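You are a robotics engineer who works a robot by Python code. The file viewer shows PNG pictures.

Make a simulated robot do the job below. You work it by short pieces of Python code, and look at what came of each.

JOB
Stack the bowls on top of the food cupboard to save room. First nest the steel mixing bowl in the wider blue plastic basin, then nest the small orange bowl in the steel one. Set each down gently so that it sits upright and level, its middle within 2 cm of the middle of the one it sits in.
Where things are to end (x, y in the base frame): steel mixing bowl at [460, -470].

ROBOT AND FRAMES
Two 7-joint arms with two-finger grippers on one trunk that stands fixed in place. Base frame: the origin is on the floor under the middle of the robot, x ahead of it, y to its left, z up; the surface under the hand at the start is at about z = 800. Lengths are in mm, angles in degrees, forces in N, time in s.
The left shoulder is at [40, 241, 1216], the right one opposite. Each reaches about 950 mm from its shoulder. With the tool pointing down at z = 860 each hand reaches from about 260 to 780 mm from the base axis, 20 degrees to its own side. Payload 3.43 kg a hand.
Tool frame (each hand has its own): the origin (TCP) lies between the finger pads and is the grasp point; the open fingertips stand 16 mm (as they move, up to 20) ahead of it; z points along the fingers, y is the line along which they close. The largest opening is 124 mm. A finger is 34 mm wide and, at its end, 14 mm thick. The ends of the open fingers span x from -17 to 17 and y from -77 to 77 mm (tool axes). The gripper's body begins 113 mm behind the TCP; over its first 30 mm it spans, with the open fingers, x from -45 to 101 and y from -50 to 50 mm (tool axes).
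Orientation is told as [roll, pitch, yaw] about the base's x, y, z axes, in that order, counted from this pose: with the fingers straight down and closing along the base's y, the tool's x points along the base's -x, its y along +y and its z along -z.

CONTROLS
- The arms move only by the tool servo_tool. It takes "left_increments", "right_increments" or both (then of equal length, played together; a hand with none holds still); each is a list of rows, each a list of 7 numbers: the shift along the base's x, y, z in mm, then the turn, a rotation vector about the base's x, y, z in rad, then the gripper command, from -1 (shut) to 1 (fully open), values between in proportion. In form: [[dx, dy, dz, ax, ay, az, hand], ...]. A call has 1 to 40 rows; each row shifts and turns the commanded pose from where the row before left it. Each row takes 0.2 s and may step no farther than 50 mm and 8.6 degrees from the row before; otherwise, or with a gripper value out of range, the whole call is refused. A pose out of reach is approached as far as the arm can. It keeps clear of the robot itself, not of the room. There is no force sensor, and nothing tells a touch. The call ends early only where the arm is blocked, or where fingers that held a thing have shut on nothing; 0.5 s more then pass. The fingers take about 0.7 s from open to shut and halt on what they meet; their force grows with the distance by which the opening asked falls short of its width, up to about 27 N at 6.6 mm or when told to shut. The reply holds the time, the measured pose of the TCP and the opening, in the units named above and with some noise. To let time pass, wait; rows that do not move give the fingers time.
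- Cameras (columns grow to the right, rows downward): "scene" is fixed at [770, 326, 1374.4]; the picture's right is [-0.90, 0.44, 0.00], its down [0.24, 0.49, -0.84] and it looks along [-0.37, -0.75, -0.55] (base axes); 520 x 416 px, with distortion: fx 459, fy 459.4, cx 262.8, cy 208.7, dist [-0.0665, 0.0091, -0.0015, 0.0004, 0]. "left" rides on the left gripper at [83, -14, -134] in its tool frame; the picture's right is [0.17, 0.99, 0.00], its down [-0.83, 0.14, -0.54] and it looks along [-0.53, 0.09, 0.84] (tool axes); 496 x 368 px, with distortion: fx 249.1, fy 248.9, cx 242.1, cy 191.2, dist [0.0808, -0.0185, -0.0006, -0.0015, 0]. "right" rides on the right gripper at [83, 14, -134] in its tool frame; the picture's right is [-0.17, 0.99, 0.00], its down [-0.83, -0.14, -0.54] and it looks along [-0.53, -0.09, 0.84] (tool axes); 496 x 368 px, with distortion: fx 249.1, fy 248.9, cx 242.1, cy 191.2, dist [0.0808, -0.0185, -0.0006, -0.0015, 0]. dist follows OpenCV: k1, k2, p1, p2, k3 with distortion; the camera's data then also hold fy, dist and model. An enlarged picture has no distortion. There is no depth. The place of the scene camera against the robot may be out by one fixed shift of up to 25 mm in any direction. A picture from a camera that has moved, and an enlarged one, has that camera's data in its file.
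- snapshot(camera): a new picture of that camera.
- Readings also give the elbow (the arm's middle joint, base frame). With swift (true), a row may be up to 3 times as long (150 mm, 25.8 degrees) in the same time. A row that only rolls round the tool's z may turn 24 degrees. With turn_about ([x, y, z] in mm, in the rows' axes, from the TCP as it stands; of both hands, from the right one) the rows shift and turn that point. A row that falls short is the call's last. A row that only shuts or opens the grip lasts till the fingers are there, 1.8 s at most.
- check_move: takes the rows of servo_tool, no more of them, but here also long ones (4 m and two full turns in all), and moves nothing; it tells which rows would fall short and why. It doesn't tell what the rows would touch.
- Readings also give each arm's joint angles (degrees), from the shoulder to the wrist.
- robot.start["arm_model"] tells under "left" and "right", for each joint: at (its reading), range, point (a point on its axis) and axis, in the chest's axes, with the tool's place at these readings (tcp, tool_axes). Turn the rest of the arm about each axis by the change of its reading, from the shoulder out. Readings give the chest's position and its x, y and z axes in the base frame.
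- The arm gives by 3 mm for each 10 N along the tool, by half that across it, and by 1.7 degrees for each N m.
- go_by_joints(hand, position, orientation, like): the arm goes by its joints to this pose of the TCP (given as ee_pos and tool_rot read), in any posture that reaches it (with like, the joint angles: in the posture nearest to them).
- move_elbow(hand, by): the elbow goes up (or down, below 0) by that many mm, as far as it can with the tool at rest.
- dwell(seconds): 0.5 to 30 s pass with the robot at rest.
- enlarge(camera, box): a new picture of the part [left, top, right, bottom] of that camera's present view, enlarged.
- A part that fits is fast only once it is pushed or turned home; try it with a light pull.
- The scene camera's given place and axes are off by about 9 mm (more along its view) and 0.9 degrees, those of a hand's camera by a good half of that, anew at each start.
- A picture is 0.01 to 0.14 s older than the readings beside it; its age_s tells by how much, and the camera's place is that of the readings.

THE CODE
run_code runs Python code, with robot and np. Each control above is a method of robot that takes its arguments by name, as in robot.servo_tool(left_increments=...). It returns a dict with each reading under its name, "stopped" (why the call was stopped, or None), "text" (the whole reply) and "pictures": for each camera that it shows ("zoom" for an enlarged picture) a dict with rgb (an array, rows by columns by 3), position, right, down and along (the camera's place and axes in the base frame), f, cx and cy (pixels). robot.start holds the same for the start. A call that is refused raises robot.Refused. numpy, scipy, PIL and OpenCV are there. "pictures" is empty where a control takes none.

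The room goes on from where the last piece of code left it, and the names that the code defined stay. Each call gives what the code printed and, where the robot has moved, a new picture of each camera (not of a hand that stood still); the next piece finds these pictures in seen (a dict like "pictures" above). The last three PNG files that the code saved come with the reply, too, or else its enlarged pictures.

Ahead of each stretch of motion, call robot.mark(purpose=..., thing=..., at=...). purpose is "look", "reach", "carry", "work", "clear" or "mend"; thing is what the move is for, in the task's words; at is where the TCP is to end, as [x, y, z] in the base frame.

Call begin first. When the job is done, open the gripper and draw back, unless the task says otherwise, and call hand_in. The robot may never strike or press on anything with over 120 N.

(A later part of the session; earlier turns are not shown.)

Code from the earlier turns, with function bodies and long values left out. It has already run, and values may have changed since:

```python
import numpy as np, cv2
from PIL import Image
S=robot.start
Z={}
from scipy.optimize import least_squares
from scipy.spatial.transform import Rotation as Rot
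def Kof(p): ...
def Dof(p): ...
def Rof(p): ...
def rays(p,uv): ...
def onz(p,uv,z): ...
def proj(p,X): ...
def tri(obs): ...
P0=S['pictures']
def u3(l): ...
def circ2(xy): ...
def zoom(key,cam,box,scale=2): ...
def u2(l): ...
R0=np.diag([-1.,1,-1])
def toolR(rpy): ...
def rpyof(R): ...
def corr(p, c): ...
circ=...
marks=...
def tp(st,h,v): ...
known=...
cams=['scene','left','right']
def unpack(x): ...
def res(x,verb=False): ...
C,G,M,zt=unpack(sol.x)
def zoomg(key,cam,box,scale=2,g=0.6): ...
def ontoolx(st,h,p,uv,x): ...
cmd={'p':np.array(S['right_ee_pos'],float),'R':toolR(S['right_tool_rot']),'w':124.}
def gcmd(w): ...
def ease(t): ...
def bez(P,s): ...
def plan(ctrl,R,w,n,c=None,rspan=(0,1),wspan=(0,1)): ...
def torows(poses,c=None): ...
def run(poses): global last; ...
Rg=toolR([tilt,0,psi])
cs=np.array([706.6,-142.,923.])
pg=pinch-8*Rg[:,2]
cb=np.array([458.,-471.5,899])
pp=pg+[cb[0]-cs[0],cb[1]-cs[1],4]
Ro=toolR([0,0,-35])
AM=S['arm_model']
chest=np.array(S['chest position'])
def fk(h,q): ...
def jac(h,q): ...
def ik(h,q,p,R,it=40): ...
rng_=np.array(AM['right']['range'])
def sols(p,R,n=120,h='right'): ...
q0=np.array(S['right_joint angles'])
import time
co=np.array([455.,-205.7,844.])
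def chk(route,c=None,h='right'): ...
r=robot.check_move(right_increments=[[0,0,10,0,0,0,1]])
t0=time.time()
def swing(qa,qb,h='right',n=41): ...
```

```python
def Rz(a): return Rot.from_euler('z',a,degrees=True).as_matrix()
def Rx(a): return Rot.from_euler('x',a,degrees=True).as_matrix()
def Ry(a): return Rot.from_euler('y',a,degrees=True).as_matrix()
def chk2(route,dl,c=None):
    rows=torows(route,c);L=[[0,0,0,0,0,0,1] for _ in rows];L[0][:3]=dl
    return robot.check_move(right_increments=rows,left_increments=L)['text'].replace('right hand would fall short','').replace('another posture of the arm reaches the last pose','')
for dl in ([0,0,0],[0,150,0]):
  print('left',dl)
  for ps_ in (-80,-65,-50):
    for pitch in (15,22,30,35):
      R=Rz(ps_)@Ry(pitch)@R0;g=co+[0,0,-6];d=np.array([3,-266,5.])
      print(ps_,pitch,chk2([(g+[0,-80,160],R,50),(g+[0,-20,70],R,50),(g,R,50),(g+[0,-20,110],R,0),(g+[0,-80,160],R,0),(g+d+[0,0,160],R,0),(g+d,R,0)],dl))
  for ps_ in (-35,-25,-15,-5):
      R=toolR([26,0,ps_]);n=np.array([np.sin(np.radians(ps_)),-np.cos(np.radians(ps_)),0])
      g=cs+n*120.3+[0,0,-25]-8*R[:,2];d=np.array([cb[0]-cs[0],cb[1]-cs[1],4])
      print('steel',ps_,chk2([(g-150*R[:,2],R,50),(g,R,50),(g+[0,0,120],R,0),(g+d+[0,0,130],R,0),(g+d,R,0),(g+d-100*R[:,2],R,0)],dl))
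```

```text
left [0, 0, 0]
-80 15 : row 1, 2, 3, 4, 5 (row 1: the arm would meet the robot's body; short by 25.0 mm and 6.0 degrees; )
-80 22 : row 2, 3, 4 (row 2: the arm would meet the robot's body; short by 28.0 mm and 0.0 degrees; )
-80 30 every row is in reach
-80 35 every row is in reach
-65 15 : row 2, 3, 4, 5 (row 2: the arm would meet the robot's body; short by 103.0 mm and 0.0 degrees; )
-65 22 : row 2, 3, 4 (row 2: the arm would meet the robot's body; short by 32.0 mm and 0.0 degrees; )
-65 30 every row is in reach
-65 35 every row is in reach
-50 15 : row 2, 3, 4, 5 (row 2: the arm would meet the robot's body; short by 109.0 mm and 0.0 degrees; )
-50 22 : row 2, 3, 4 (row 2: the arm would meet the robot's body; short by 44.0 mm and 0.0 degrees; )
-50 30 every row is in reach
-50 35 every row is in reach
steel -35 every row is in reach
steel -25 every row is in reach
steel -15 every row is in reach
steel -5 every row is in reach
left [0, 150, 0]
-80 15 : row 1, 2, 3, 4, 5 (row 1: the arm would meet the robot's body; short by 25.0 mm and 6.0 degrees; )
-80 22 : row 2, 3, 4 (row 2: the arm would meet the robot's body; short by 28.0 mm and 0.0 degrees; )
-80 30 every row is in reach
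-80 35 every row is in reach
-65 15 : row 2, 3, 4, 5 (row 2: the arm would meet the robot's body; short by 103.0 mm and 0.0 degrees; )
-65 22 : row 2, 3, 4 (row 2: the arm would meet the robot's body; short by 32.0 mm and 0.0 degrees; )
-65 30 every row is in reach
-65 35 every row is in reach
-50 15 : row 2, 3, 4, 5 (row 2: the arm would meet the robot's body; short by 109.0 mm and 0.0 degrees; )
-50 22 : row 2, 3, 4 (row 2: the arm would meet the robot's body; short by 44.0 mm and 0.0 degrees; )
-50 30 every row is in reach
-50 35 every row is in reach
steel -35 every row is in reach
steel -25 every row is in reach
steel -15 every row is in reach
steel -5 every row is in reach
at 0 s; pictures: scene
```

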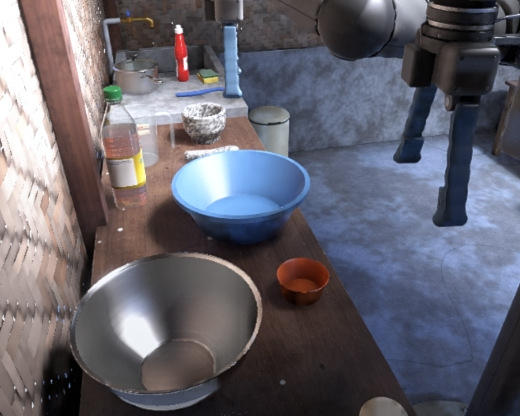

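```python
def manifold(q,p,R,step=4,n=70):
    q,e,pts=ik('right',q,p,R,100);out=[(q,pts)]
    for sg in (1,-1):
        qq=q.copy();prev=None;L=[]
        for i in range(n):
            J=jac('right',qq)[2];v=np.linalg.svd(J)[2][-1]
            v=v*np.sign(v[2])*sg if prev is None else v*np.sign(v@prev)
            prev=v;qq,e,pts=ik('right',qq+v*step,p,R);L.append((qq,pts))
        out=out+L if sg>0 else L[::-1]+out
    return [(q,pts) for q,pts in out if (q>rng_[:,0]).all() and (q<rng_[:,1]).all()]
def showm(nm,p,R,seed=None):
    m=manifold(q0 if seed is None else seed,p,R);print(nm,p.round())
    for q,pts in m[::5]: print('   ',q.round(),pts[3].round(),pts[5].round())
for ps_ in (-25,-10,5):
    R=toolR([26,0,ps_]);n=np.array([np.sin(np.radians(ps_)),-np.cos(np.radians(ps_)),0])
    g=cs+n*120.3+[0,0,-25]-8*R[:,2];d=np.array([cb[0]-cs[0],cb[1]-cs[1],4])
    showm(f'steel {ps_} grasp',g,R);showm(f'steel {ps_} lift',g+[0,0,120],R);showm(f'steel {ps_} above',g+d+[0,0,120],R)
for ps_ in (-80,-65):
    R=Rz(ps_)@Ry(33)@R0;g=co+[0,0,-6]
    showm(f'or {ps_}',g,R);showm(f'or {ps_} lift',g+[0,-30,130],R);showm('place',g+[3,-266,5],R)
```

```text
1249.]
steel -10 grasp [ 685. -264.  905.]
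    [ 54.  13.   1.  57. 162. 139. 138.] [ 349. -321. 1032.] [ 666. -370. 1125.]
    [ 55.   8.  10.  57. 147. 144. 130.] [ 354. -297. 1032.] [ 666. -370. 1125.]
    [ 56.   3.  19.  57. 133. 148. 122.] [ 360. -272. 1035.] [ 666. -370. 1125.]
    [ 58.  -2.  30.  57. 119. 149. 114.] [ 366. -246. 1045.] [ 666. -370. 1125.]
    [ 62.  -7.  42.  57. 106. 147. 108.] [ 374. -220. 1063.] [ 666. -370. 1125.]
    [ 67. -11.  56.  57.  95. 141. 106.] [ 383. -197. 1088.] [ 666. -370. 1125.]
    [ 73. -14.  70.  57.  86. 133. 105.] [ 390. -182. 1119.] [ 666. -370. 1125.]
    [ 79. -15.  85.  57.  79. 124. 107.] [ 397. -174. 1152.] [ 666. -370. 1125.]
    [ 86. -15.  99.  57.  72. 114. 109.] [ 401. -176. 1186.] [ 666. -370. 1125.]
    [ 92. -13. 113.  57.  64. 105. 112.] [ 404. -185. 1218.] [ 666. -370. 1125.]
    [ 98. -10. 127.  57.  56.  95. 116.] [ 405. -201. 1247.] [ 666. -370. 1125.]
    [103.  -6. 140.  57.  47.  87. 121.] [ 403. -225. 1272.] [ 666. -370. 1125.]
steel -10 lift [ 685. -264. 1025.]
    [ 79. -13.  60.  59.  66. 163.  87.] [ 400. -186. 1161.] [ 666. -370. 1245.]
    [ 84. -15.  72.  59.  66. 150.  94.] [ 401. -175. 1188.] [ 666. -370. 1245.]
    [ 90. -16.  85.  59.  63. 138.  99.] [ 401. -168. 1220.] [ 666. -370. 1245.]
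    [ 97. -16.  98.  59.  58. 127. 105.] [ 399. -169. 1253.] [ 666. -370. 1245.]
    [103. -14. 112.  59.  53. 116. 110.] [ 396. -178. 1286.] [ 666. -370. 1245.]
    [109. -11. 125.  59.  46. 106. 116.] [ 391. -194. 1316.] [ 666. -370. 1245.]
    [114.  -7. 138.  59.  38.  97. 122.] [ 385. -217. 1341.] [ 666. -370. 1245.]
steel -10 above [ 437. -593. 1029.]
    [ 93.  15.  88.  74.  20. 162.  29.] [ 385. -367. 1236.] [ 418. -699. 1249.]
    [ 98.  15.  93.  74.  26. 149.  41.] [ 383. -367. 1259.] [ 418. -699. 1249.]
    [104.  16. 100.  75.  28. 135.  52.] [ 376. -370. 1292.] [ 418. -699. 1249.]
    [111.  18. 108.  75.  27. 123.  62.] [ 361. -380. 1329.] [ 418. -699. 1249.]
    [119.  21. 116.  75.  23. 111.  72.] [ 339. -395. 1364.] [ 418. -699. 1249.]
    [127.  25. 125.  75.  17. 101.  83.] [ 310. -417. 1393.] [ 418. -699. 1249.]
    [134.  30. 134.  75.   8.  93.  93.] [ 276. -444. 1412.] [ 418. -699. 1249.]
    [140.  36. 142.  75.  -3.  87. 103.] [ 241. -472. 1419.] [ 418. -699. 1249.]
steel 5 grasp [ 717. -265.  905.]
    [ 78.   7.  39.  12. 128. 119. 121.] [ 398. -288. 1141.] [ 722. -368. 1128.]
    [ 78.   7.  39.  12. 128. 119. 121.] [ 398. -288. 1141.] [ 722. -368. 1128.]
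    [ 78.   7.  39.  12. 128. 119. 121.] [ 398. -288. 1141.] [ 722. -368. 1128.]
    [ 78.   7.  39.  12. 128. 119. 121.] [ 398. -288. 1141.] [ 722. -368. 1128.]
    [ 78.   7.  39.  12. 128. 119. 121.] [ 398. -288. 1141.] [ 722. -368. 1128.]
    [ 78.   7.  39.  12. 128. 119. 121.] [ 398. -288. 1141.] [ 722. -368. 1128.]
    [ 78.   7.  39.  12. 128. 119. 121.] [ 398. -288. 1141.] [ 722. -368. 1128.]
    [ 78.   7.  39.  12. 128. 119. 121.] [ 398. -288. 1141.] [ 722. -368. 1128.]
    [ 78.   7.  39.  12. 128. 119. 121.] [ 398. -288. 1141.] [ 722. -368. 1128.]
    [ 78.   7.  39.  12. 128. 119. 121.] [ 398. -288. 1141.] [ 722. -368. 1128.]
    [ 78.   7.  39.  12. 128. 119. 121.] [ 398. -288. 1141.] [ 722. -368. 1128.]
    [ 78.   7.  39.  12. 128. 119. 121.] [ 398. -288. 1141.] [ 722. -368. 1128.]
    [ 78.   7.  40.  12. 128. 118. 121.] [ 398. -287. 1141.] [ 722. -368. 1128.]
    [ 78.   7.  42.  12. 125. 118. 121.] [ 398. -286. 1142.] [ 722. -368. 1128.]
    [ 80.   6.  59.  12. 109. 117. 120.] [ 400. -280. 1150.] [ 721. -370. 1129.]
    [ 79.   6.  53.  12. 114. 118. 120.] [ 400. -281. 1147.] [ 721. -369. 1128.]
    [ 79.   6.  53.  12. 115. 118. 120.] [ 399. -282. 1147.] [ 721. -369. 1128.]
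    [ 79.   6.  52.  12. 115. 118. 120.] [ 399. -282. 1147.] [ 721. -369. 1128.]
    [ 79.   6.  52.  12. 115. 118. 120.] [ 399. -282. 1147.] [ 721. -369. 1128.]
    [ 79.   6.  52.  12. 115. 118. 120.] [ 399. -282. 1147.] [ 721. -369. 1128.]
    [ 79.   6.  52.  12. 115. 118. 120.] [ 399. -282. 1147.] [ 721. -369. 1128.]
    [ 79.   6.  52.  12. 115. 118. 120.] [ 399. -282. 1147.] [ 721. -369. 1128.]
    [ 79.   6.  52.  12. 115. 118. 120.] [ 399. -282. 1147.] [ 721. -369. 1128.]
    [ 79.   6.  52.  12. 115. 118. 120.] [ 399. -282. 1147.] [ 721. -369. 1128.]
    [ 79.   6.  52.  12. 115. 118. 120.] [ 399. -282. 1147.] [ 721. -369. 1128.]
    [ 79.   6.  52.  12. 115. 118. 120.] [ 399. -282. 1147.] [ 721. -369. 1128.]
    [ 79.   6.  52.  12. 115. 118. 120.] [ 399. -282. 1147.] [ 721. -369. 1128.]
    [ 79.   6.  52.  12. 115. 118. 120.] [ 399. -282. 1147.] [ 721. -369. 1128.]
    [ 79.   6.  52.  12. 115. 118. 120.] [ 399. -282. 1147.] [ 721. -369. 1128.]
steel 5 lift [ 717. -265. 1025.]
    [ 83.  12.  -7.  20. 163. 138. 121.] [ 400. -314. 1201.] [ 727. -372. 1245.]
    [ 83.  10.   5.  20. 148. 140. 117.] [ 402. -308. 1201.] [ 727. -372. 1245.]
    [ 83.   8.  18.  20. 134. 141. 113.] [ 403. -301. 1202.] [ 727. -372. 1245.]
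    [ 84.   6.  32.  20. 119. 141. 111.] [ 404. -295. 1205.] [ 727. -372. 1245.]
    [ 86.   4.  45.  20. 105. 140. 109.] [ 405. -289. 1210.] [ 727. -372. 1245.]
    [ 88.   3.  60.  20.  92. 138. 108.] [ 406. -284. 1216.] [ 727. -372. 1245.]
    [ 90.   2.  74.  20.  79. 134. 109.] [ 406. -281. 1223.] [ 727. -372. 1245.]
    [ 92.   1.  89.  20.  67. 130. 110.] [ 406. -280. 1231.] [ 727. -372. 1245.]
    [ 95.   2. 104.  20.  54. 126. 112.] [ 405. -281. 1239.] [ 727. -372. 1245.]
    [ 97.   2. 119.  20.  42. 121. 114.] [ 404. -284. 1246.] [ 727. -372. 1245.]
    [ 99.   4. 134.  20.  30. 117. 117.] [ 403. -289. 1252.] [ 727. -372. 1245.]
steel 5 above [ 469. -595. 1029.]
    [ 93.  18.  89.  60.  18. 163.  25.] [ 379. -383. 1237.] [ 478. -702. 1249.]
    [ 98.  18.  95.  60.  22. 149.  37.] [ 377. -384. 1259.] [ 478. -702. 1249.]
    [104.  19. 103.  60.  22. 137.  48.] [ 369. -388. 1288.] [ 478. -702. 1249.]
    [110.  21. 113.  60.  19. 125.  58.] [ 356. -399. 1319.] [ 478. -702. 1249.]
    [117.  24. 124.  60.  12. 115.  68.] [ 336. -415. 1347.] [ 478. -702. 1249.]
    [123.  29. 134.  60.   4. 107.  78.] [ 312. -437. 1367.] [ 478. -702. 1249.]
    [129.  34. 144.  60.  -7. 102.  87.] [ 284. -462. 1379.] [ 478. -702. 1249.]
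or -80 [ 455. -206.  838.]
    [104. -23. 139. 104.  61.  93. 157.] [ 382. -119. 1278.] [ 478. -337. 1044.]
or -80 lift [ 455. -236.  968.]
    [119. -22. 135. 109.  44. 103. 156.] [ 355. -123. 1365.] [ 478. -367. 1174.]
    [125. -15. 144. 109.  43.  91. 165.] [ 347. -161. 1402.] [ 478. -367. 1174.]
place [ 458. -472.  843.]
    [ 70.   2.  91.  75.  38. 162. 110.] [ 383. -286. 1090.] [ 481. -603. 1049.]
    [ 75.   3.  97.  75.  43. 148. 120.] [ 391. -288. 1114.] [ 481. -603. 1049.]
    [ 81.   4. 106.  75.  45. 134. 130.] [ 398. -295. 1149.] [ 481. -603. 1049.]
    [ 88.   6. 116.  75.  43. 121. 138.] [ 401. -310. 1187.] [ 481. -603. 1049.]
    [ 95.  10. 126.  75.  40. 109. 146.] [ 397. -332. 1225.] [ 481. -603. 1049.]
    [101.  16. 136.  75.  34.  97. 155.] [ 385. -361. 1258.] [ 481. -603. 1049.]
    [106.  22. 145.  75.  26.  88. 163.] [ 368. -394. 1284.] [ 481. -603. 1049.]
or -65 [ 455. -206.  838.]
    [104. -22. 140.  98.  51.  93. 152.] [ 383. -123. 1275.] [ 511. -327. 1044.]
or -65 lift [ 455. -236.  968.]
    [118. -22. 135. 103.  35. 106. 149.] [ 358. -124. 1358.] [ 511. -357. 1174.]
    [124. -15. 145. 103.  33.  94. 158.] [ 352. -161. 1393.] [ 511. -357. 1174.]
place [ 458. -472.  843.]
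    [ 70.   3.  88.  68.  33. 162. 100.] [ 383. -288. 1089.] [ 514. -593. 1049.]
    [ 74.   3.  95.  69.  38. 148. 111.] [ 390. -289. 1112.] [ 514. -593. 1049.]
    [ 80.   4. 104.  69.  39. 135. 121.] [ 397. -295. 1145.] [ 514. -593. 1049.]
    [ 87.   6. 115.  69.  37. 122. 129.] [ 400. -308. 1181.] [ 514. -593. 1049.]
    [ 93.  10. 126.  69.  32. 111. 138.] [ 398. -328. 1216.] [ 514. -593. 1049.]
    [ 99.  15. 136.  69.  25. 101. 147.] [ 389. -355. 1247.] [ 514. -593. 1049.]
    [104.  21. 147.  69.  17.  92. 156.] [ 374. -386. 1271.] [ 514. -593. 1049.]
at 0 s; pictures: none, as the robot has not moved
```

```python
psi=-15.;tilt=26.
nout=np.array([np.sin(np.radians(psi)),-np.cos(np.radians(psi)),0])
Rg=toolR([tilt,0,psi])
pinch=cs+nout*120.3+[0,0,-25]
pg=pinch-8*Rg[:,2]
pre=pg-65*Rg[:,2]
path=plan([pre-50*Rg[:,2],pre],Rg,46,14,rspan=(0,0.85),wspan=(0.2,0.8))
dd=np.array([cb[0]-cs[0],cb[1]-cs[1],4])
print(pre,pg)
print(chk(path+[(pg,Rg,46),(pg+[0,0,135],Rg,0),(pg+dd+[0,0,135],Rg,0),(pg+dd,Rg,0)]))
showm('pre',pre,Rg)
```

```text
[ 667.18 -289.11  963.61] [ 674.56 -261.59  905.19]
every row is in reach
pre [ 667. -289.  964.]
    [ 69. -12.  56.  67.  75. 161.  89.] [ 387. -189. 1103.] [ 639. -393. 1184.]
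    [ 75. -15.  68.  67.  74. 148.  95.] [ 393. -173. 1135.] [ 639. -393. 1184.]
    [ 82. -17.  81.  67.  71. 136.  99.] [ 397. -163. 1171.] [ 639. -393. 1184.]
    [ 89. -17.  95.  67.  67. 125. 103.] [ 399. -162. 1209.] [ 639. -393. 1184.]
    [ 97. -16. 108.  67.  62. 113. 108.] [ 400. -169. 1247.] [ 639. -393. 1184.]
    [103. -13. 121.  67.  56. 103. 112.] [ 398. -184. 1283.] [ 639. -393. 1184.]
    [109.  -9. 134.  67.  49.  92. 118.] [ 393. -208. 1314.] [ 639. -393. 1184.]
    [114.  -3. 146.  67.  41.  83. 124.] [ 387. -238. 1339.] [ 639. -393. 1184.]
at 0 s; pictures: scene
```

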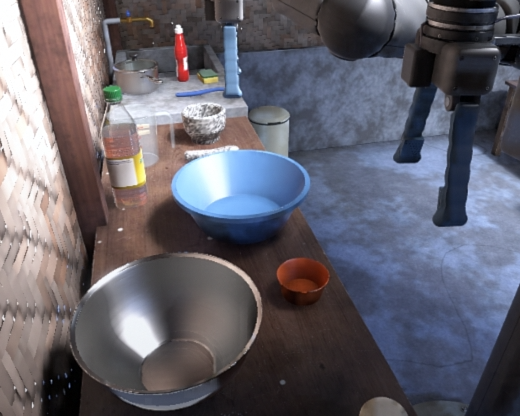

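```python
robot.mark(purpose='reach',thing='steel mixing bowl',at=[float(v) for v in pg])
r1=run(path)
zoomg('r1','right',[130,110,420,325],g=0.8)
zoomg('s1','scene',[100,150,280,294],g=0.8)
```

```text
t: 3.5
left_ee_pos: [416.3, -10.3, 1125.9]
left_tool_rot: [-0.1, 0.1, -22.3]
left_grip_width: 124.2
left_joint angles: [115.4, 17.4, -93.2, 104.5, -99.6, 107.2, -150.3]
left_elbow: [363.5, 319.2, 1366.4]
right_ee_pos: [668.9, -288.3, 964.8]
right_tool_rot: [25.9, -0.1, -15.0]
right_grip_width: 44.8
right_joint angles: [78.5, -16.2, 73.9, 66.1, 72.9, 142.3, 97.4]
right_elbow: [395.8, -167.1, 1150.1]
right joints allow a turn about the tool's z of: [80.0, -290.0]
chest position: [0.6, 0.4, 1215.4]
chest axes: [[1.0, 0.0, 0.0], [0.0, 1.0, 0.0], [0.0, 0.0, 1.0]]
cmd [ 667.18 -289.11  963.61] [ 26.   0. -15.] stopped None
at 4 s; pictures: scene, right, r1.png, s1.png
```

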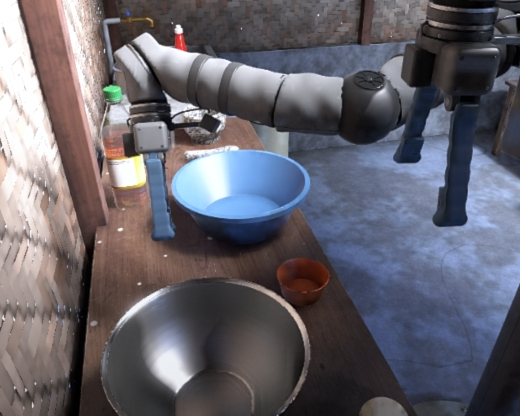

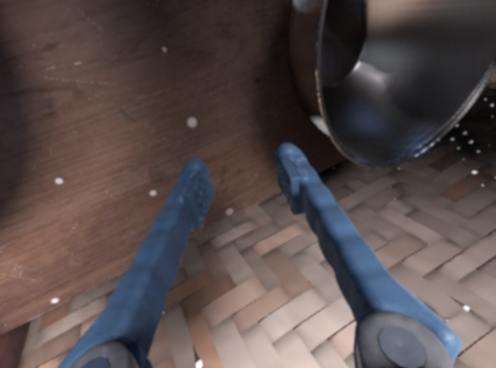

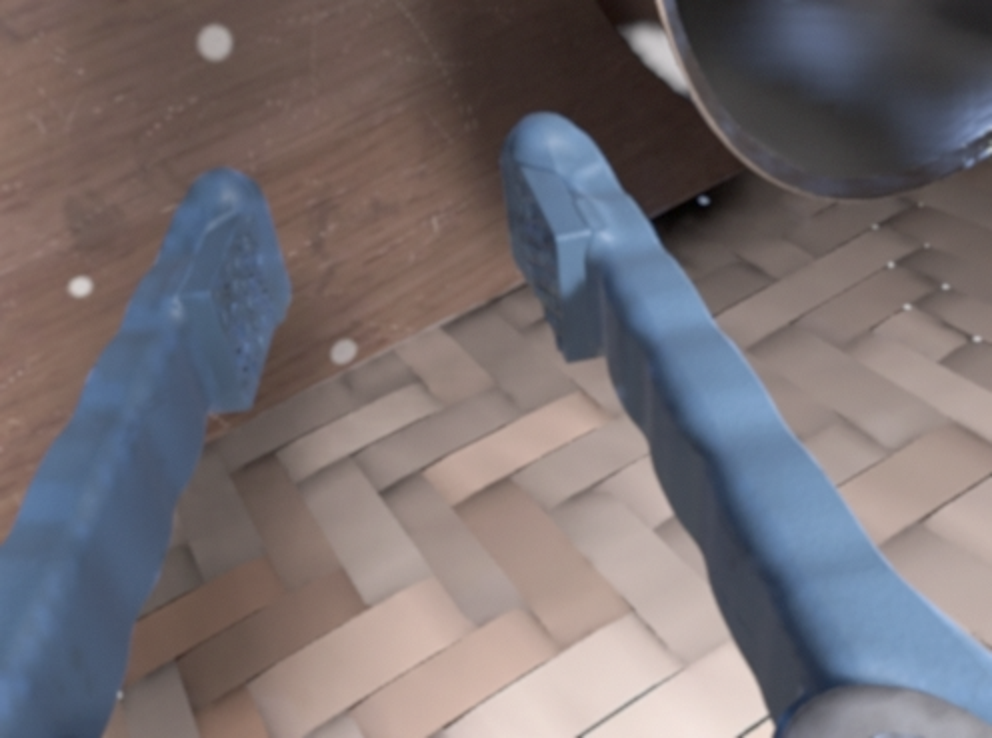

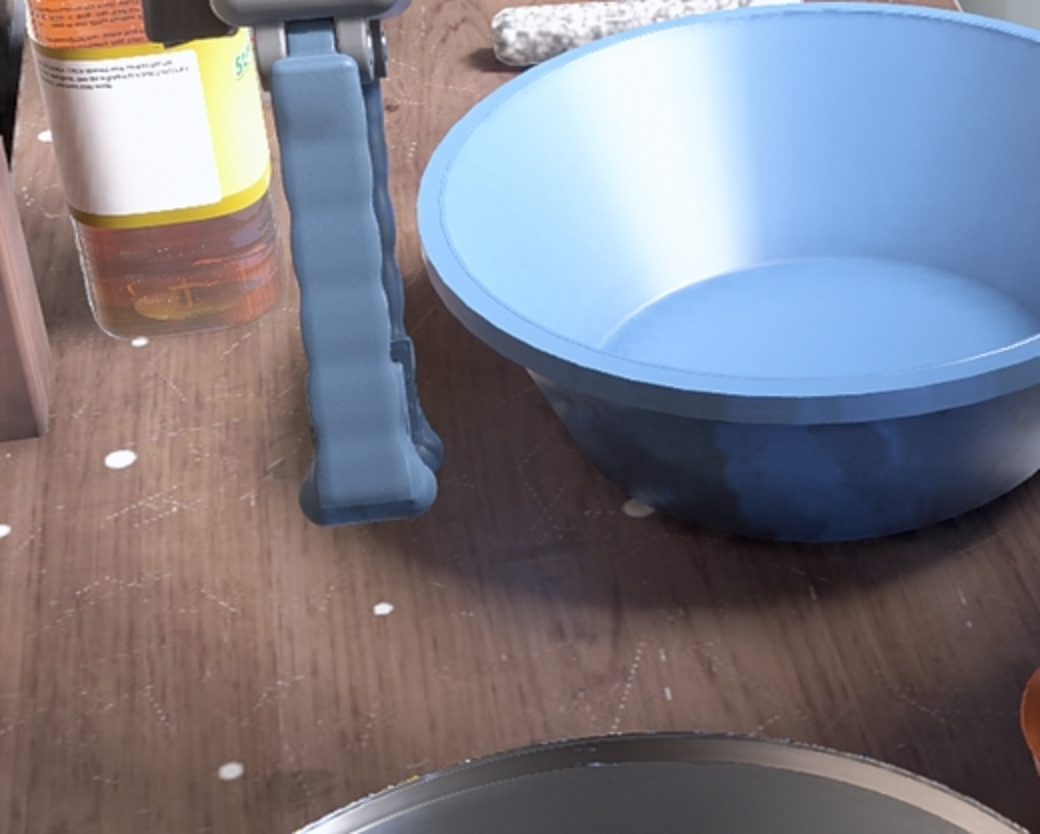

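```python
sn=robot.snapshot(camera='left')['pictures']['left']
zoomg('l_steel2','left',[140,160,330,302],g=0.8)
zoomg('s_steel2','scene',[92,240,312,416],g=0.8)
zoomg('r_steel2','right',[256,0,496,180],g=0.7)
```

```text
at 4 s; pictures: l_steel2.png, s_steel2.png, r_steel2.png
```

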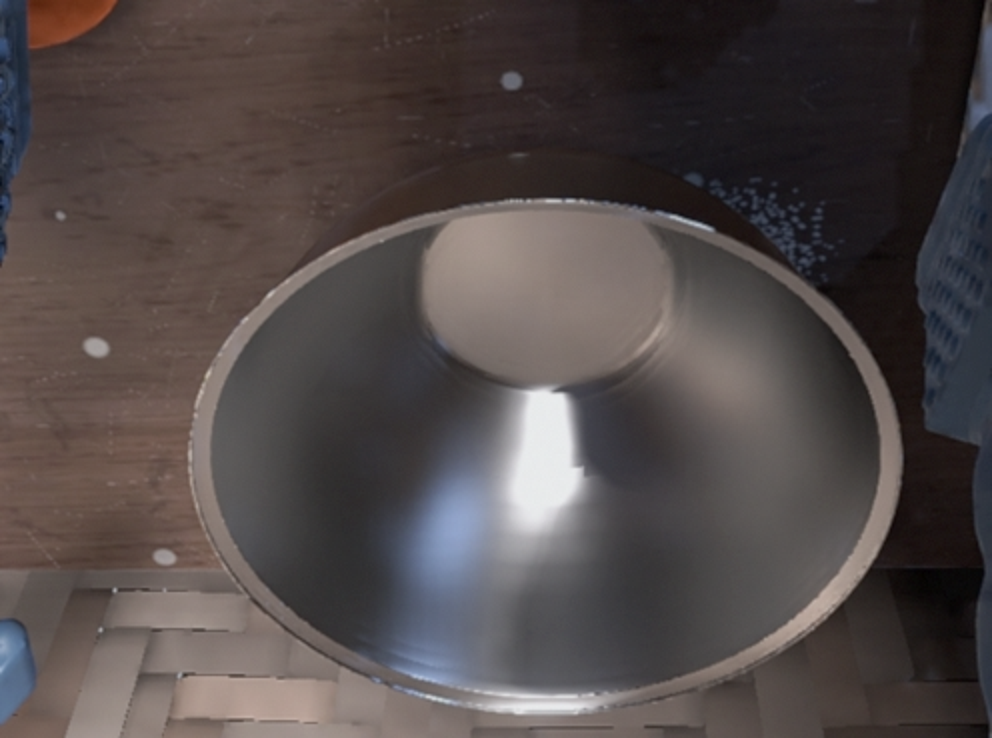

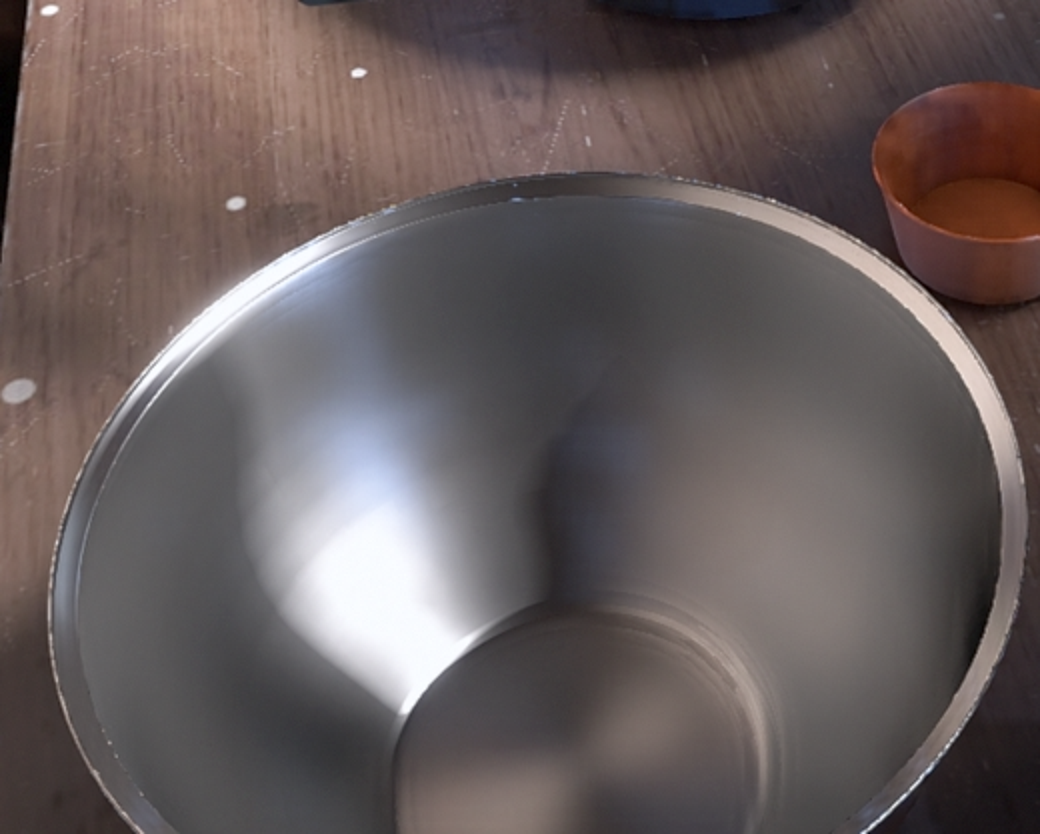

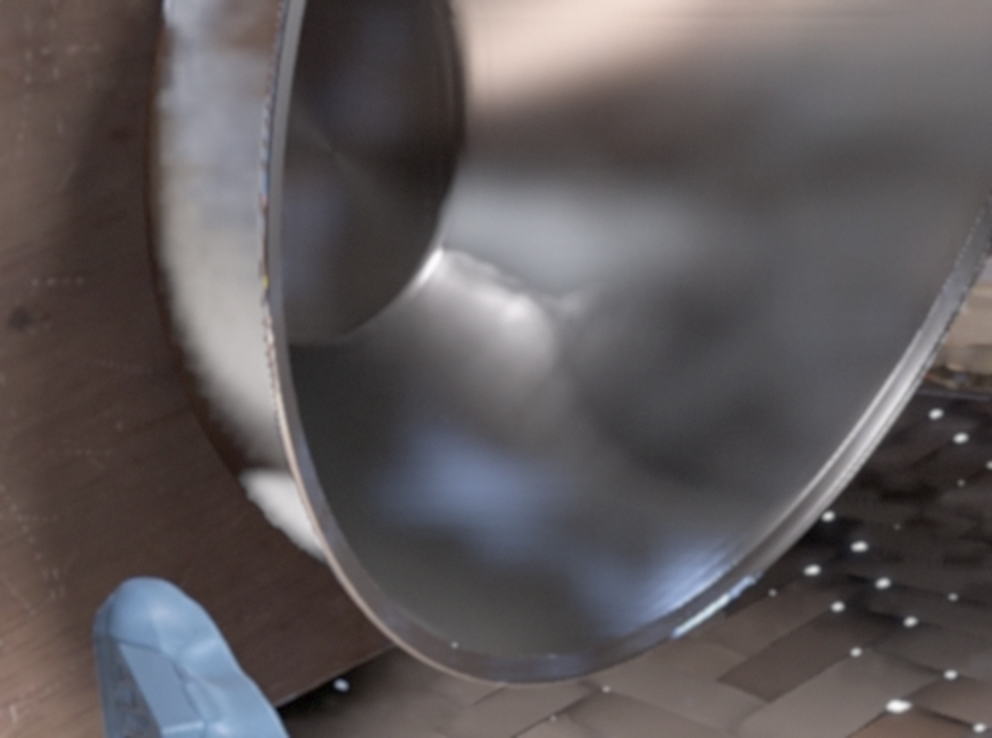

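```python
s2_l=u2([(190,455),(205,380),(250,315),(330,253),(430,213),(540,199),(650,209),(750,245),(830,302),(885,380),(903,455),(888,535),(835,612),(750,671),(650,704),(540,714),(430,700),(330,660),(250,597),(205,525)])
s2_s=u2([(49,610),(68,500),(125,395),(220,298),(340,226),(470,183),(600,172),(730,188),(850,237),(950,315),(1008,415),(1027,520),(1012,640),(960,740),(885,820),(130,825),(75,730)])
s2_r=u2([(280,5),(265,100),(259,200),(262,320),(277,430),(312,530),(365,615),(440,668),(530,685),(620,665),(700,623),(790,548),(860,465),(930,360),(985,255)])
for c,k,uv in (('left','l_steel2',s2_l),('scene','s_steel2',s2_s),('right','r_steel2',s2_r)):
    print(c,np.array(circ2(onz(corr(Z[k],C[c]),uv,923)[:,:2])))
circ['steel2']=[('left',Z['l_steel2'],s2_l),('scene',Z['s_steel2'],s2_s),('right',Z['r_steel2'],s2_r)]
names=list(circ);c0={**{k:list(v) for k,v in G.items()},'steel2':[675,-85,923,129.5]}
Pr1=r1['pictures']['right']
mk=[[(c,P0[c],uv) for c,uv in m] for m in marks]
mk[2]+=[('right',Pr1,np.array([54.,301]))]
mk[3]+=[('right',Z['r1'],u2([214,42])),('scene',Z['s_steel2'],u2([18,391]))][:1]
mk[4]+=[('right',Z['r1'],u2([80,287]))]
mk[5]+=[('right',Pr1,np.array([164.,49]))]
for uv in ([18,391],[236,203],[358,73]): print(onz(corr(Z['s_steel2'],C['scene']),u2(uv),zt))
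print(onz(corr(Pr1,C['right']),[(54,301),(59,181),(153,193),(229,212),(192,122),(164,49)],zt));print(M)
```

```text
left [679.25 -61.43 129.84   0.52]
scene [678.75 -62.25 130.21   0.4 ]
right [679.44 -61.9  128.29   0.87]
Traceback (most recent call last):
  File "code19", line 9, in <module>
    Pr1=r1['pictures']['right']
        ~~~~~~~~~~~~~~^^^^^^^^^
KeyError: 'right'
at 4 s; pictures: none, as the robot has not moved
```

```python
def overlay(p,cam,circs,name,scale=2,g=0.8,pts=()):
    q=corr(p,C[cam]);a=(255*(p['rgb']/255.)**g).astype(np.uint8)
    a=cv2.resize(a,None,fx=scale,fy=scale,interpolation=cv2.INTER_CUBIC)
    th=np.linspace(0,2*np.pi,72,endpoint=False)
    for c in circs:
        X=np.c_[c[0]+c[3]*np.cos(th),c[1]+c[3]*np.sin(th),np.full(72,c[2])]
        for u in proj(q,X):
            if abs(u).max()<3000: cv2.circle(a,tuple(int(round(v)) for v in (u+0.5)*scale-0.5),1,(0,255,0),-1)
    for X in pts:
        u=proj(q,X)[0];cv2.circle(a,tuple(int(round(v)) for v in (u+0.5)*scale-0.5),3,(255,0,0),-1)
    Image.fromarray(a).save(name+'.png')
cs=np.array([679.2,-61.8,923.])
ps=robot.snapshot(camera='scene')['pictures']['scene']
overlay(ps,'scene',[G['blue'],G['or'],[*cs,129.7]],'ov')
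Pr1=robot.snapshot(camera='right')['pictures']['right']
print(onz(corr(Pr1,C['right']),[(54,301),(59,181),(153,193),(229,212),(192,122),(164,49)],zt));print(M)
print(ontoolx(r1,'right',Z['r1'],u2([(557,237),(590,233),(520,163),(210,294),(243,207)]),12))
q1=np.array(r1['right_joint angles'])
for ps_ in (-15,-5,5,15):
  for pitch in (0,):
      R=Rz(ps_)@Rx(26)@Ry(pitch)@R0;n=np.array([np.sin(np.radians(ps_)),-np.cos(np.radians(ps_)),0])
      g=cs+n*120.3+[0,0,-25]-8*R[:,2];d=np.array([cb[0]-cs[0],cb[1]-cs[1],4])
      print('steel',ps_,pitch,chk2([(g-65*R[:,2],R,50),(g,R,50),(g+[0,0,40],R,0),(g+d*0.3+[0,0,130],R,0),(g+d+[0,0,130],R,0),(g+d,R,0),(g+d-100*R[:,2],R,0)],[0,0,0]))
      showm('pre',g-65*R[:,2],R,q1);showm('g',g,R,q1)
```

```text
[[ 762.97 -524.8   798.3 ]
 [ 648.73 -416.97  798.3 ]
 [ 715.92 -356.94  798.3 ]
 [ 809.99 -292.75  798.3 ]
 [ 669.04 -270.34  798.3 ]
 [ 596.3  -256.57  798.3 ]]
[[ 573.26  -53.81]
 [ 505.79  -52.72]
 [ 714.83 -552.33]
 [ 668.69 -273.1 ]
 [ 715.15 -358.96]
 [ 596.57 -259.52]
 [ 764.52 -525.95]]
[[ 12.    28.93 -16.52]
 [ 12.    34.02 -16.74]
 [ 12.    26.74  11.64]
 [ 12.   -26.82 -18.71]
 [ 12.   -25.66  10.83]]
steel -15 0 every row is in reach
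pre [ 640. -209.  964.]
    [110. -23. 130.  80.  58.  93. 115.] [ 373. -121. 1318.] [ 612. -313. 1184.]
    [116. -17. 143.  80.  53.  82. 121.] [ 371. -152. 1350.] [ 612. -313. 1184.]
g [ 647. -181.  905.]
    [ 45.  10.  -6.  77. 164. 142. 155.] [ 318. -299.  981.] [ 619. -285. 1125.]
    [ 45.   5.   1.  77. 150. 148. 145.] [ 320. -271.  978.] [ 619. -285. 1125.]
    [ 45.  -0.   8.  77. 137. 154. 135.] [ 322. -244.  979.] [ 619. -285. 1125.]
    [ 46.  -5.  14.  77. 123. 160. 124.] [ 325. -216.  984.] [ 619. -285. 1125.]
    [ 48. -11.  23.  77. 109. 163. 114.] [ 329. -185.  994.] [ 619. -285. 1125.]
    [ 52. -17.  34.  77.  98. 160. 107.] [ 335. -148. 1016.] [ 619. -285. 1125.]
    [107. -22. 136.  77.  63.  84. 120.] [ 380. -123. 1293.] [ 619. -285. 1125.]
steel -5 0 every row is in reach
pre [ 666. -214.  964.]
    [ 69. -18.  54.  66.  72. 164.  84.] [ 380. -150. 1107.] [ 656. -320. 1184.]
    [ 75. -21.  66.  66.  72. 150.  90.] [ 383. -134. 1136.] [ 656. -320. 1184.]
    [ 94. -23. 104.  66.  62. 118. 103.] [ 389. -126. 1234.] [ 656. -320. 1184.]
    [101. -20. 118.  66.  57. 108. 108.] [ 390. -138. 1269.] [ 656. -320. 1184.]
    [107. -17. 131.  66.  50.  98. 113.] [ 389. -159. 1301.] [ 656. -320. 1184.]
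    [112. -11. 144.  66.  43.  88. 119.] [ 386. -186. 1327.] [ 656. -320. 1184.]
g [ 668. -185.  905.]
    [ 51.   8.  -5.  64. 162. 142. 141.] [ 344. -290. 1014.] [ 659. -292. 1125.]
    [ 51.   4.   3.  64. 148. 148. 132.] [ 346. -265. 1012.] [ 659. -292. 1125.]
    [ 52.  -1.  11.  64. 134. 153. 123.] [ 348. -240. 1014.] [ 659. -292. 1125.]
    [ 53.  -6.  20.  64. 120. 156. 114.] [ 352. -212. 1021.] [ 659. -292. 1125.]
    [ 56. -12.  31.  64. 106. 156. 106.] [ 356. -183. 1036.] [ 659. -292. 1125.]
    [ 61. -17.  45.  64.  96. 151. 102.] [ 362. -153. 1060.] [ 659. -292. 1125.]
    [ 67. -22.  59.  64.  88. 142. 102.] [ 369. -130. 1092.] [ 659. -292. 1125.]
    [ 99. -21. 125.  64.  60.  97. 114.] [ 391. -136. 1250.] [ 659. -292. 1125.]
    [104. -16. 138.  64.  53.  87. 118.] [ 393. -159. 1279.] [ 659. -292. 1125.]
steel 5 0 every row is in reach
pre [ 692. -214.  964.]
    [ 65.  11.  -9.  47. 163. 146. 126.] [ 381. -306. 1092.] [ 702. -321. 1184.]
    [ 65.   7.  -0.  47. 149. 151. 118.] [ 383. -288. 1090.] [ 702. -321. 1184.]
    [ 65.   4.   9.  47. 134. 156. 110.] [ 385. -270. 1090.] [ 702. -320. 1184.]
    [ 66.  -0.  19.  47. 119. 160. 102.] [ 388. -251. 1094.] [ 702. -320. 1184.]
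    [ 68.  -4.  30.  47. 105. 160.  95.] [ 390. -229. 1103.] [ 702. -320. 1184.]
    [ 71.  -9.  44.  47.  93. 156.  93.] [ 394. -208. 1119.] [ 702. -320. 1184.]
    [ 76. -12.  58.  47.  83. 149.  93.] [ 397. -190. 1142.] [ 702. -320. 1184.]
    [ 81. -14.  73.  47.  75. 140.  96.] [ 400. -179. 1167.] [ 702. -320. 1184.]
    [ 86. -15.  88.  47.  67. 131.  99.] [ 401. -174. 1194.] [ 702. -320. 1184.]
    [ 92. -15. 102.  47.  60. 122. 102.] [ 402. -177. 1221.] [ 702. -320. 1184.]
    [ 97. -13. 117.  47.  52. 113. 107.] [ 403. -185. 1246.] [ 702. -320. 1184.]
    [102. -10. 131.  47.  43. 105. 112.] [ 402. -200. 1269.] [ 702. -320. 1184.]
    [105.  -6. 145.  47.  33.  97. 117.] [ 400. -220. 1288.] [ 702. -321. 1184.]
g [ 690. -185.  905.]
    [ 60.   7.  -4.  47. 163. 137. 130.] [ 372. -280. 1061.] [ 699. -292. 1125.]
    [ 60.   2.   6.  47. 148. 142. 122.] [ 373. -260. 1060.] [ 699. -292. 1125.]
    [ 61.  -2.  16.  47. 134. 145. 115.] [ 375. -238. 1064.] [ 699. -292. 1125.]
    [ 63.  -6.  28.  47. 120. 145. 109.] [ 378. -216. 1072.] [ 699. -292. 1125.]
    [ 66. -10.  41.  47. 106. 143. 105.] [ 382. -195. 1087.] [ 699. -292. 1125.]
    [ 70. -14.  56.  47.  95. 138. 103.] [ 386. -177. 1108.] [ 699. -292. 1125.]
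    [ 75. -17.  71.  47.  85. 131. 103.] [ 390. -165. 1132.] [ 699. -292. 1125.]
    [ 81. -18.  86.  47.  76. 124. 104.] [ 394. -159. 1159.] [ 699. -292. 1125.]
    [ 86. -17. 100.  47.  68. 115. 106.] [ 398. -161. 1186.] [ 699. -292. 1125.]
    [ 91. -16. 115.  47.  59. 107. 110.] [ 401. -168. 1211.] [ 699. -292. 1125.]
    [ 96. -13. 129.  47.  50.  99. 114.] [ 403. -182. 1234.] [ 699. -292. 1125.]
    [100.  -9. 143.  47.  40.  92. 118.] [ 404. -201. 1253.] [ 699. -292. 1125.]
steel 15 0 : row 1, 2 (row 1: the arm is stretched; short by 9.0 mm and 3.0 degrees; )
pre [ 719. -209.  964.]
g [ 711. -181.  905.]
    [ 78.  -1.  41.  13. 124. 121. 117.] [ 399. -234. 1136.] [ 730. -279. 1131.]
    [ 78.  -1.  41.  13. 124. 121. 117.] [ 399. -234. 1136.] [ 730. -279. 1131.]
    [ 78.  -1.  41.  13. 124. 121. 117.] [ 399. -234. 1136.] [ 730. -279. 1131.]
    [ 78.  -1.  41.  13. 124. 121. 117.] [ 399. -234. 1136.] [ 730. -279. 1131.]
    [ 78.  -1.  41.  13. 124. 121. 117.] [ 399. -234. 1136.] [ 730. -279. 1131.]
    [ 78.  -1.  41.  13. 124. 121. 117.] [ 399. -234. 1136.] [ 730. -279. 1131.]
    [ 78.  -1.  41.  13. 124. 121. 117.] [ 399. -234. 1136.] [ 730. -279. 1131.]
    [ 78.  -1.  41.  13. 124. 121. 117.] [ 399. -234. 1136.] [ 730. -279. 1131.]
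    [ 78.  -1.  41.  13. 124. 121. 117.] [ 399. -234. 1136.] [ 730. -279. 1131.]
    [ 78.  -1.  41.  13. 124. 121. 117.] [ 399. -234. 1136.] [ 730. -279. 1131.]
    [ 78.  -1.  41.  13. 124. 121. 117.] [ 399. -234. 1136.] [ 730. -279. 1131.]
    [ 78.  -1.  41.  13. 124. 121. 117.] [ 399. -234. 1136.] [ 730. -279. 1131.]
    [ 78.  -1.  41.  13. 124. 121. 117.] [ 399. -234. 1136.] [ 730. -279. 1131.]
    [ 78.  -1.  41.  13. 123. 121. 117.] [ 399. -234. 1136.] [ 730. -280. 1131.]
    [ 79.  -1.  50.  13. 114. 120. 116.] [ 400. -229. 1142.] [ 730. -281. 1131.]
    [ 79.  -1.  47.  13. 117. 120. 117.] [ 400. -230. 1140.] [ 730. -280. 1131.]
    [ 79.  -1.  47.  13. 118. 120. 117.] [ 400. -231. 1140.] [ 730. -280. 1131.]
    [ 79.  -1.  47.  13. 118. 120. 117.] [ 400. -231. 1139.] [ 730. -280. 1131.]
    [ 79.  -1.  47.  13. 118. 120. 117.] [ 400. -231. 1139.] [ 730. -280. 1131.]
    [ 79.  -1.  47.  13. 118. 120. 117.] [ 400. -231. 1139.] [ 730. -280. 1131.]
    [ 79.  -1.  47.  13. 118. 120. 117.] [ 400. -231. 1139.] [ 730. -280. 1131.]
    [ 79.  -1.  47.  13. 118. 120. 117.] [ 400. -231. 1139.] [ 730. -280. 1131.]
    [ 79.  -1.  47.  13. 118. 120. 117.] [ 400. -231. 1139.] [ 730. -280. 1131.]
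    [ 79.  -1.  47.  13. 118. 120. 117.] [ 400. -231. 1139.] [ 730. -280. 1131.]
    [ 79.  -1.  47.  13. 118. 120. 117.] [ 400. -231. 1139.] [ 730. -280. 1131.]
    [ 79.  -1.  47.  13. 118. 120. 117.] [ 400. -231. 1139.] [ 730. -280. 1131.]
    [ 79.  -1.  47.  13. 118. 120. 117.] [ 400. -231. 1139.] [ 730. -280. 1131.]
    [ 79.  -1.  47.  13. 118. 120. 117.] [ 400. -231. 1139.] [ 730. -280. 1131.]
    [ 79.  -1.  47.  13. 118. 120. 117.] [ 400. -231. 1139.] [ 730. -280. 1131.]
at 4 s; pictures: scene, ov.png
```

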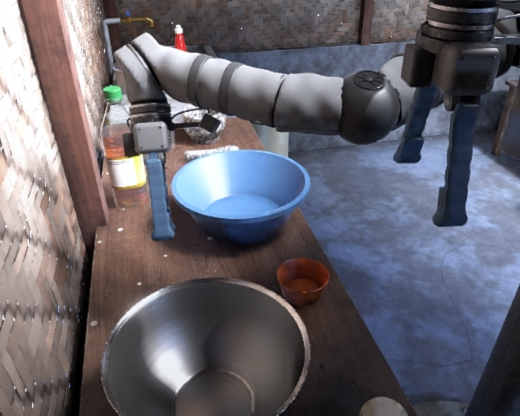

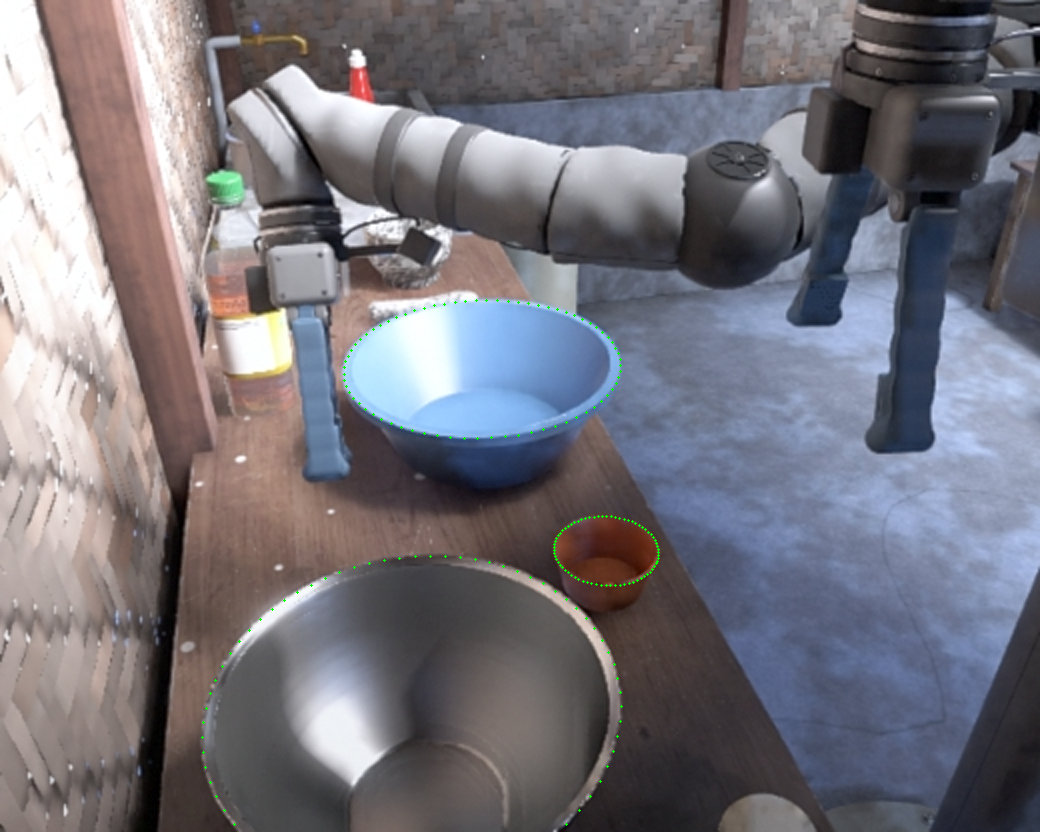

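```python
psi=3.;tilt=25.
nout=np.array([np.sin(np.radians(psi)),-np.cos(np.radians(psi)),0])
Rg=toolR([tilt,0,psi])
pinch=cs+nout*120.0+[0,0,-26]
pg=pinch-8*Rg[:,2]
off=np.array([1.5,0.5,1.0])   # measured minus commanded
pre=pg-55*Rg[:,2]
path=plan([pre-off-22*Rg[:,2],pre-off],Rg,46,7)
dd=np.array([cb[0]-cs[0],cb[1]-cs[1],4])
t=chk(path+[(pg,Rg,46),(pg+[0,0,40],Rg,0),(pg+dd*0.25+[0,0,130],Rg,0),(pg+dd+[0,0,135],Rg,0),(pg+dd,Rg,0)]);print(t)
if t.startswith('every'):
    robot.mark(purpose='reach',thing='steel mixing bowl',at=[float(v) for v in pg])
    r2=run(path)
    p=robot.enlarge(camera='right',box=[130,20,440,250])['pictures']['zoom'];Z['r2']=p
    overlay(p,'right',[[*cs,129.7]],'ov',pts=[tp(r2,'right',[10,30,12]),tp(r2,'right',[10,-30,12])])
```

```text
every row is in reach
t: 5.4
left_ee_pos: [416.2, -10.3, 1125.9]
left_tool_rot: [-0.1, 0.1, -22.3]
left_grip_width: 124.2
left_joint angles: [115.4, 17.4, -93.2, 104.5, -99.6, 107.2, -150.3]
left_elbow: [363.5, 319.2, 1366.4]
right_ee_pos: [685.5, -208.8, 953.2]
right_tool_rot: [25.0, 0.1, 2.9]
right_grip_width: 44.8
right_joint angles: [78.9, -17.4, 72.0, 51.9, 75.4, 139.3, 96.0]
right_elbow: [394.2, -160.1, 1157.0]
right joints allow a turn about the tool's z of: [80.0, -280.0]
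chest position: [0.6, 0.5, 1215.4]
chest axes: [[1.0, 0.0, 0.0], [0.0, 1.0, -0.0001], [0.0, 0.0001, 1.0]]
cmd [ 685.37 -208.72  953.1 ] [25.  0.  3.] stopped None
at 5 s; pictures: scene, right, ov.png
```

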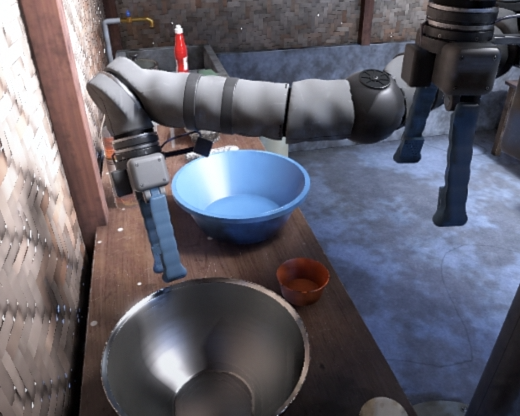

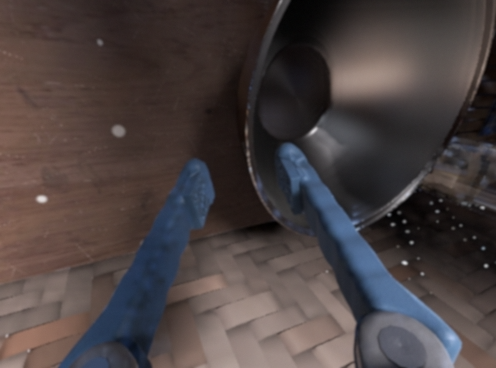

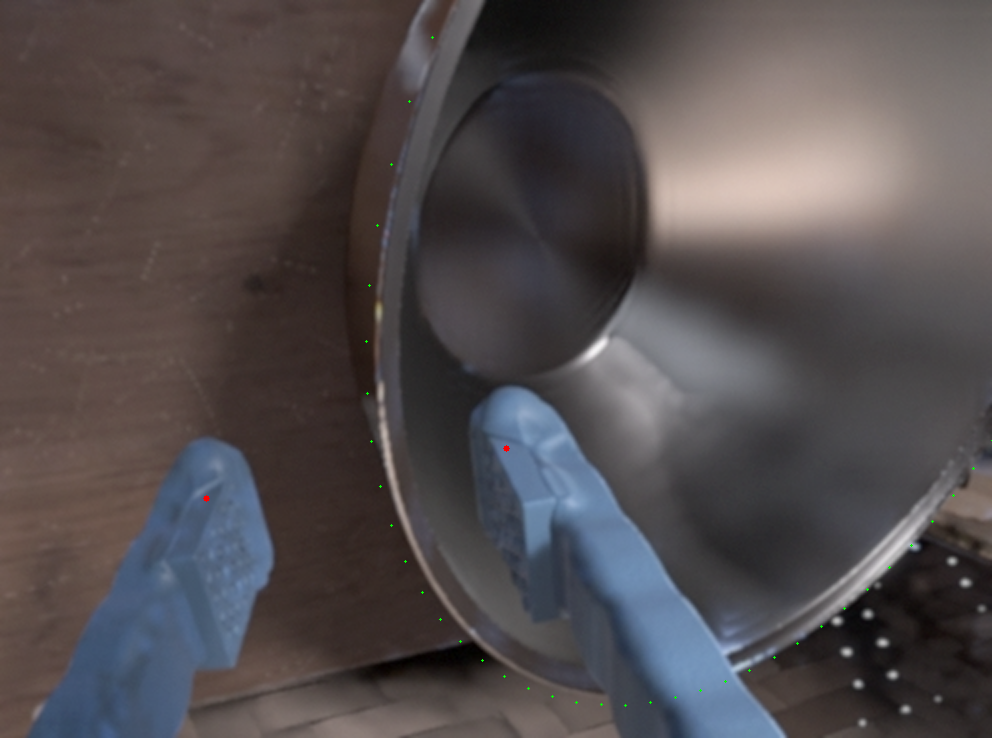

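```python
Pr2=robot.snapshot(camera='right')['pictures']['right']
s2_r2=u2([(454,5),(420,90),(395,180),(378,290),(374,380),(382,480),(405,555),(445,618),(500,664),(560,690),(600,694),(750,664),(830,616),(900,552),(965,478)])
circ['steel2']=circ['steel2'][:3]+[('right',Z['r2'],s2_r2)]
mk=[[(c,P0[c],uv) for c,uv in m] for m in marks]
mk[3]+=[('right',Z['r1'],u2([214,42])),('scene',Z['s_steel2'],u2([236,203])),('left',Z['l_steel2'],u2([95,347])),('right',Pr2,np.array([118.5,131]))]
mk[4]+=[('right',Z['r1'],u2([80,287])),('right',Pr2,np.array([41.,199]))]
mk[5]+=[('right',Pr1,np.array([164.,49])),('right',Pr2,np.array([100.,42.5]))]
mk[6]+=[('right',Pr1,np.array([54.,301]))]
mk+=[[('scene',Z['s_steel2'],u2([358,73])),('right',Pr1,np.array([59.,181]))],
[('scene',Z['s_steel2'],u2([18,391])),('right',Z['r1'],u2([343,351])),('left',Z['l_steel2'],u2([164,556]))]]
for m in mk: print([onz(corr(p,C[c]),uv,zt)[0,:2].round() for c,p,uv in m])
```

```text
[array([573., -54.]), array([573., -54.])]
[array([506., -52.]), array([505., -53.])]
[array([ 715., -554.]), array([ 714., -552.]), array([ 715., -552.])]
[array([ 669., -273.]), array([ 669., -273.]), array([ 669., -271.]), array([ 716., -360.]), array([ 670., -274.]), array([ 668., -270.])]
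[array([ 715., -359.]), array([ 715., -359.]), array([ 716., -357.]), array([ 714., -357.])]
[array([ 597., -260.]), array([ 597., -259.]), array([ 596., -257.]), array([ 596., -256.])]
[array([ 765., -528.]), array([ 764., -525.]), array([ 763., -525.])]
[array([ 649., -420.]), array([ 649., -417.])]
[array([ 810., -294.]), array([ 809., -292.]), array([ 810., -294.])]
at 5 s; pictures: none, as the robot has not moved
```

```python
mk[4].append(mk[3].pop(3))
known2=known+[('scene',Z['s1'],u2([368,496]),tp(r1,'right',[0,30,12])),
('right',Z['r_f2'],u2([400,172]),tp(S,'right',[10,-69.5,9])),('right',Z['r_st2'],u2([300,393]),tp(S,'right',[10,69.5,9])),
('left',Z['l_or'],u2([410,545]),tp(S,'left',[10,-69.5,9]))]
def res(x,verb=False):
    C,G,M,zt=unpack(x);r=[]
    for c in cams:
        r+=list(C[c][:3]/np.radians(0.6 if c=='scene' else 0.35))+list(C[c][3:]/(14 if c=='scene' else 3))
    for n in names:
        for c,p,uv in circ[n]:
            X=onz(corr(p,C[c]),uv,G[n][2]);e=np.linalg.norm(X[:,:2]-G[n][:2],axis=1)-G[n][3]
            if verb: print(n,c,e.std().round(2),e.mean().round(2))
            r+=list(e/(3 if n in('blueb','steelb') else 1.3))
    for n in ('or','blue','steel'): r+=list((G[n][:2]-G[n+'b'][:2])/0.5)
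    r+=list((G['steel'][2:]-G['steel2'][2:])/0.2)
    for m,X in zip(mk,M):
        for c,p,uv in m:
            e=(proj(corr(p,C[c]),[*X,zt])[0]-uv)*P0[c]['f']/p['f']
            r+=list(e/0.6)
    for c,p,uv,X in known2:
        q=corr(p,C[c]);e=(proj(q,X)[0]-uv)/p['f']*np.linalg.norm(X-q['position'])
        if verb: print('known',c,e)
        r+=list(e/0.9)
    r.append((zt-800)/5)
    return np.array(r)
x0=np.r_[np.concatenate([C[c] for c in cams]),np.concatenate([c0[n] for n in names]),np.concatenate([onz(corr(m[0][1],C[m[0][0]]),m[0][2],zt)[0,:2] for m in mk]),zt]
sol=least_squares(res,x0,x_scale='jac')
res(sol.x,True);C,G,M,zt=unpack(sol.x)
for c in cams: print(c,np.degrees(C[c][:3]),C[c][3:])
print(G,zt)
```

```text
steel scene 0.51 0.03
steel left 0.59 -0.28
blue scene 0.55 -0.34
blue left 0.95 -0.1
blue right 0.46 0.39
or scene 0.21 0.12
or left 0.24 -0.14
orb scene 0.09 -0.0
orb left 0.14 0.0
blueb scene 1.55 0.58
blueb left 1.41 -1.3
blueb right 0.72 0.15
steelb scene 0.94 -0.62
steelb left 0.88 0.79
steel2 left 0.55 -0.14
steel2 scene 0.45 0.45
steel2 right 0.76 0.15
steel2 right 0.89 -0.17
known scene [0.53 0.47]
known scene [ 0.43 -0.24]
known scene [ 0.78 -0.18]
known scene [0.12 0.52]
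known scene [ 0.19 -1.42]
known right [1.57 0.69]
known right [-2.2   0.29]
known left [0.06 1.46]
scene [-0.24  0.64  0.02] [-12.11  -6.55  -1.31]
left [-0.44  0.44  0.33] [ 4.98 -0.67 -4.97]
right [-0.11  0.04 -0.84] [-1.21  1.96  0.35]
{'steel': array([ 707.43, -142.32,  923.22,  129.65]), 'blue': array([ 457.59, -473.33,  899.42,  146.91]), 'or': array([ 455.77, -205.79,  844.43,   45.85]), 'orb': array([ 455.8 , -205.81,  804.36,   33.98]), 'blueb': array([ 457.34, -473.1 ,  805.74,   94.8 ]), 'steelb': array([ 707.62, -142.32,  805.01,   55.17]), 'steel2': array([679.68, -62.12, 923.24, 129.76])} 798.5766920135883
at 5 s; pictures: none, as the robot has not moved
```

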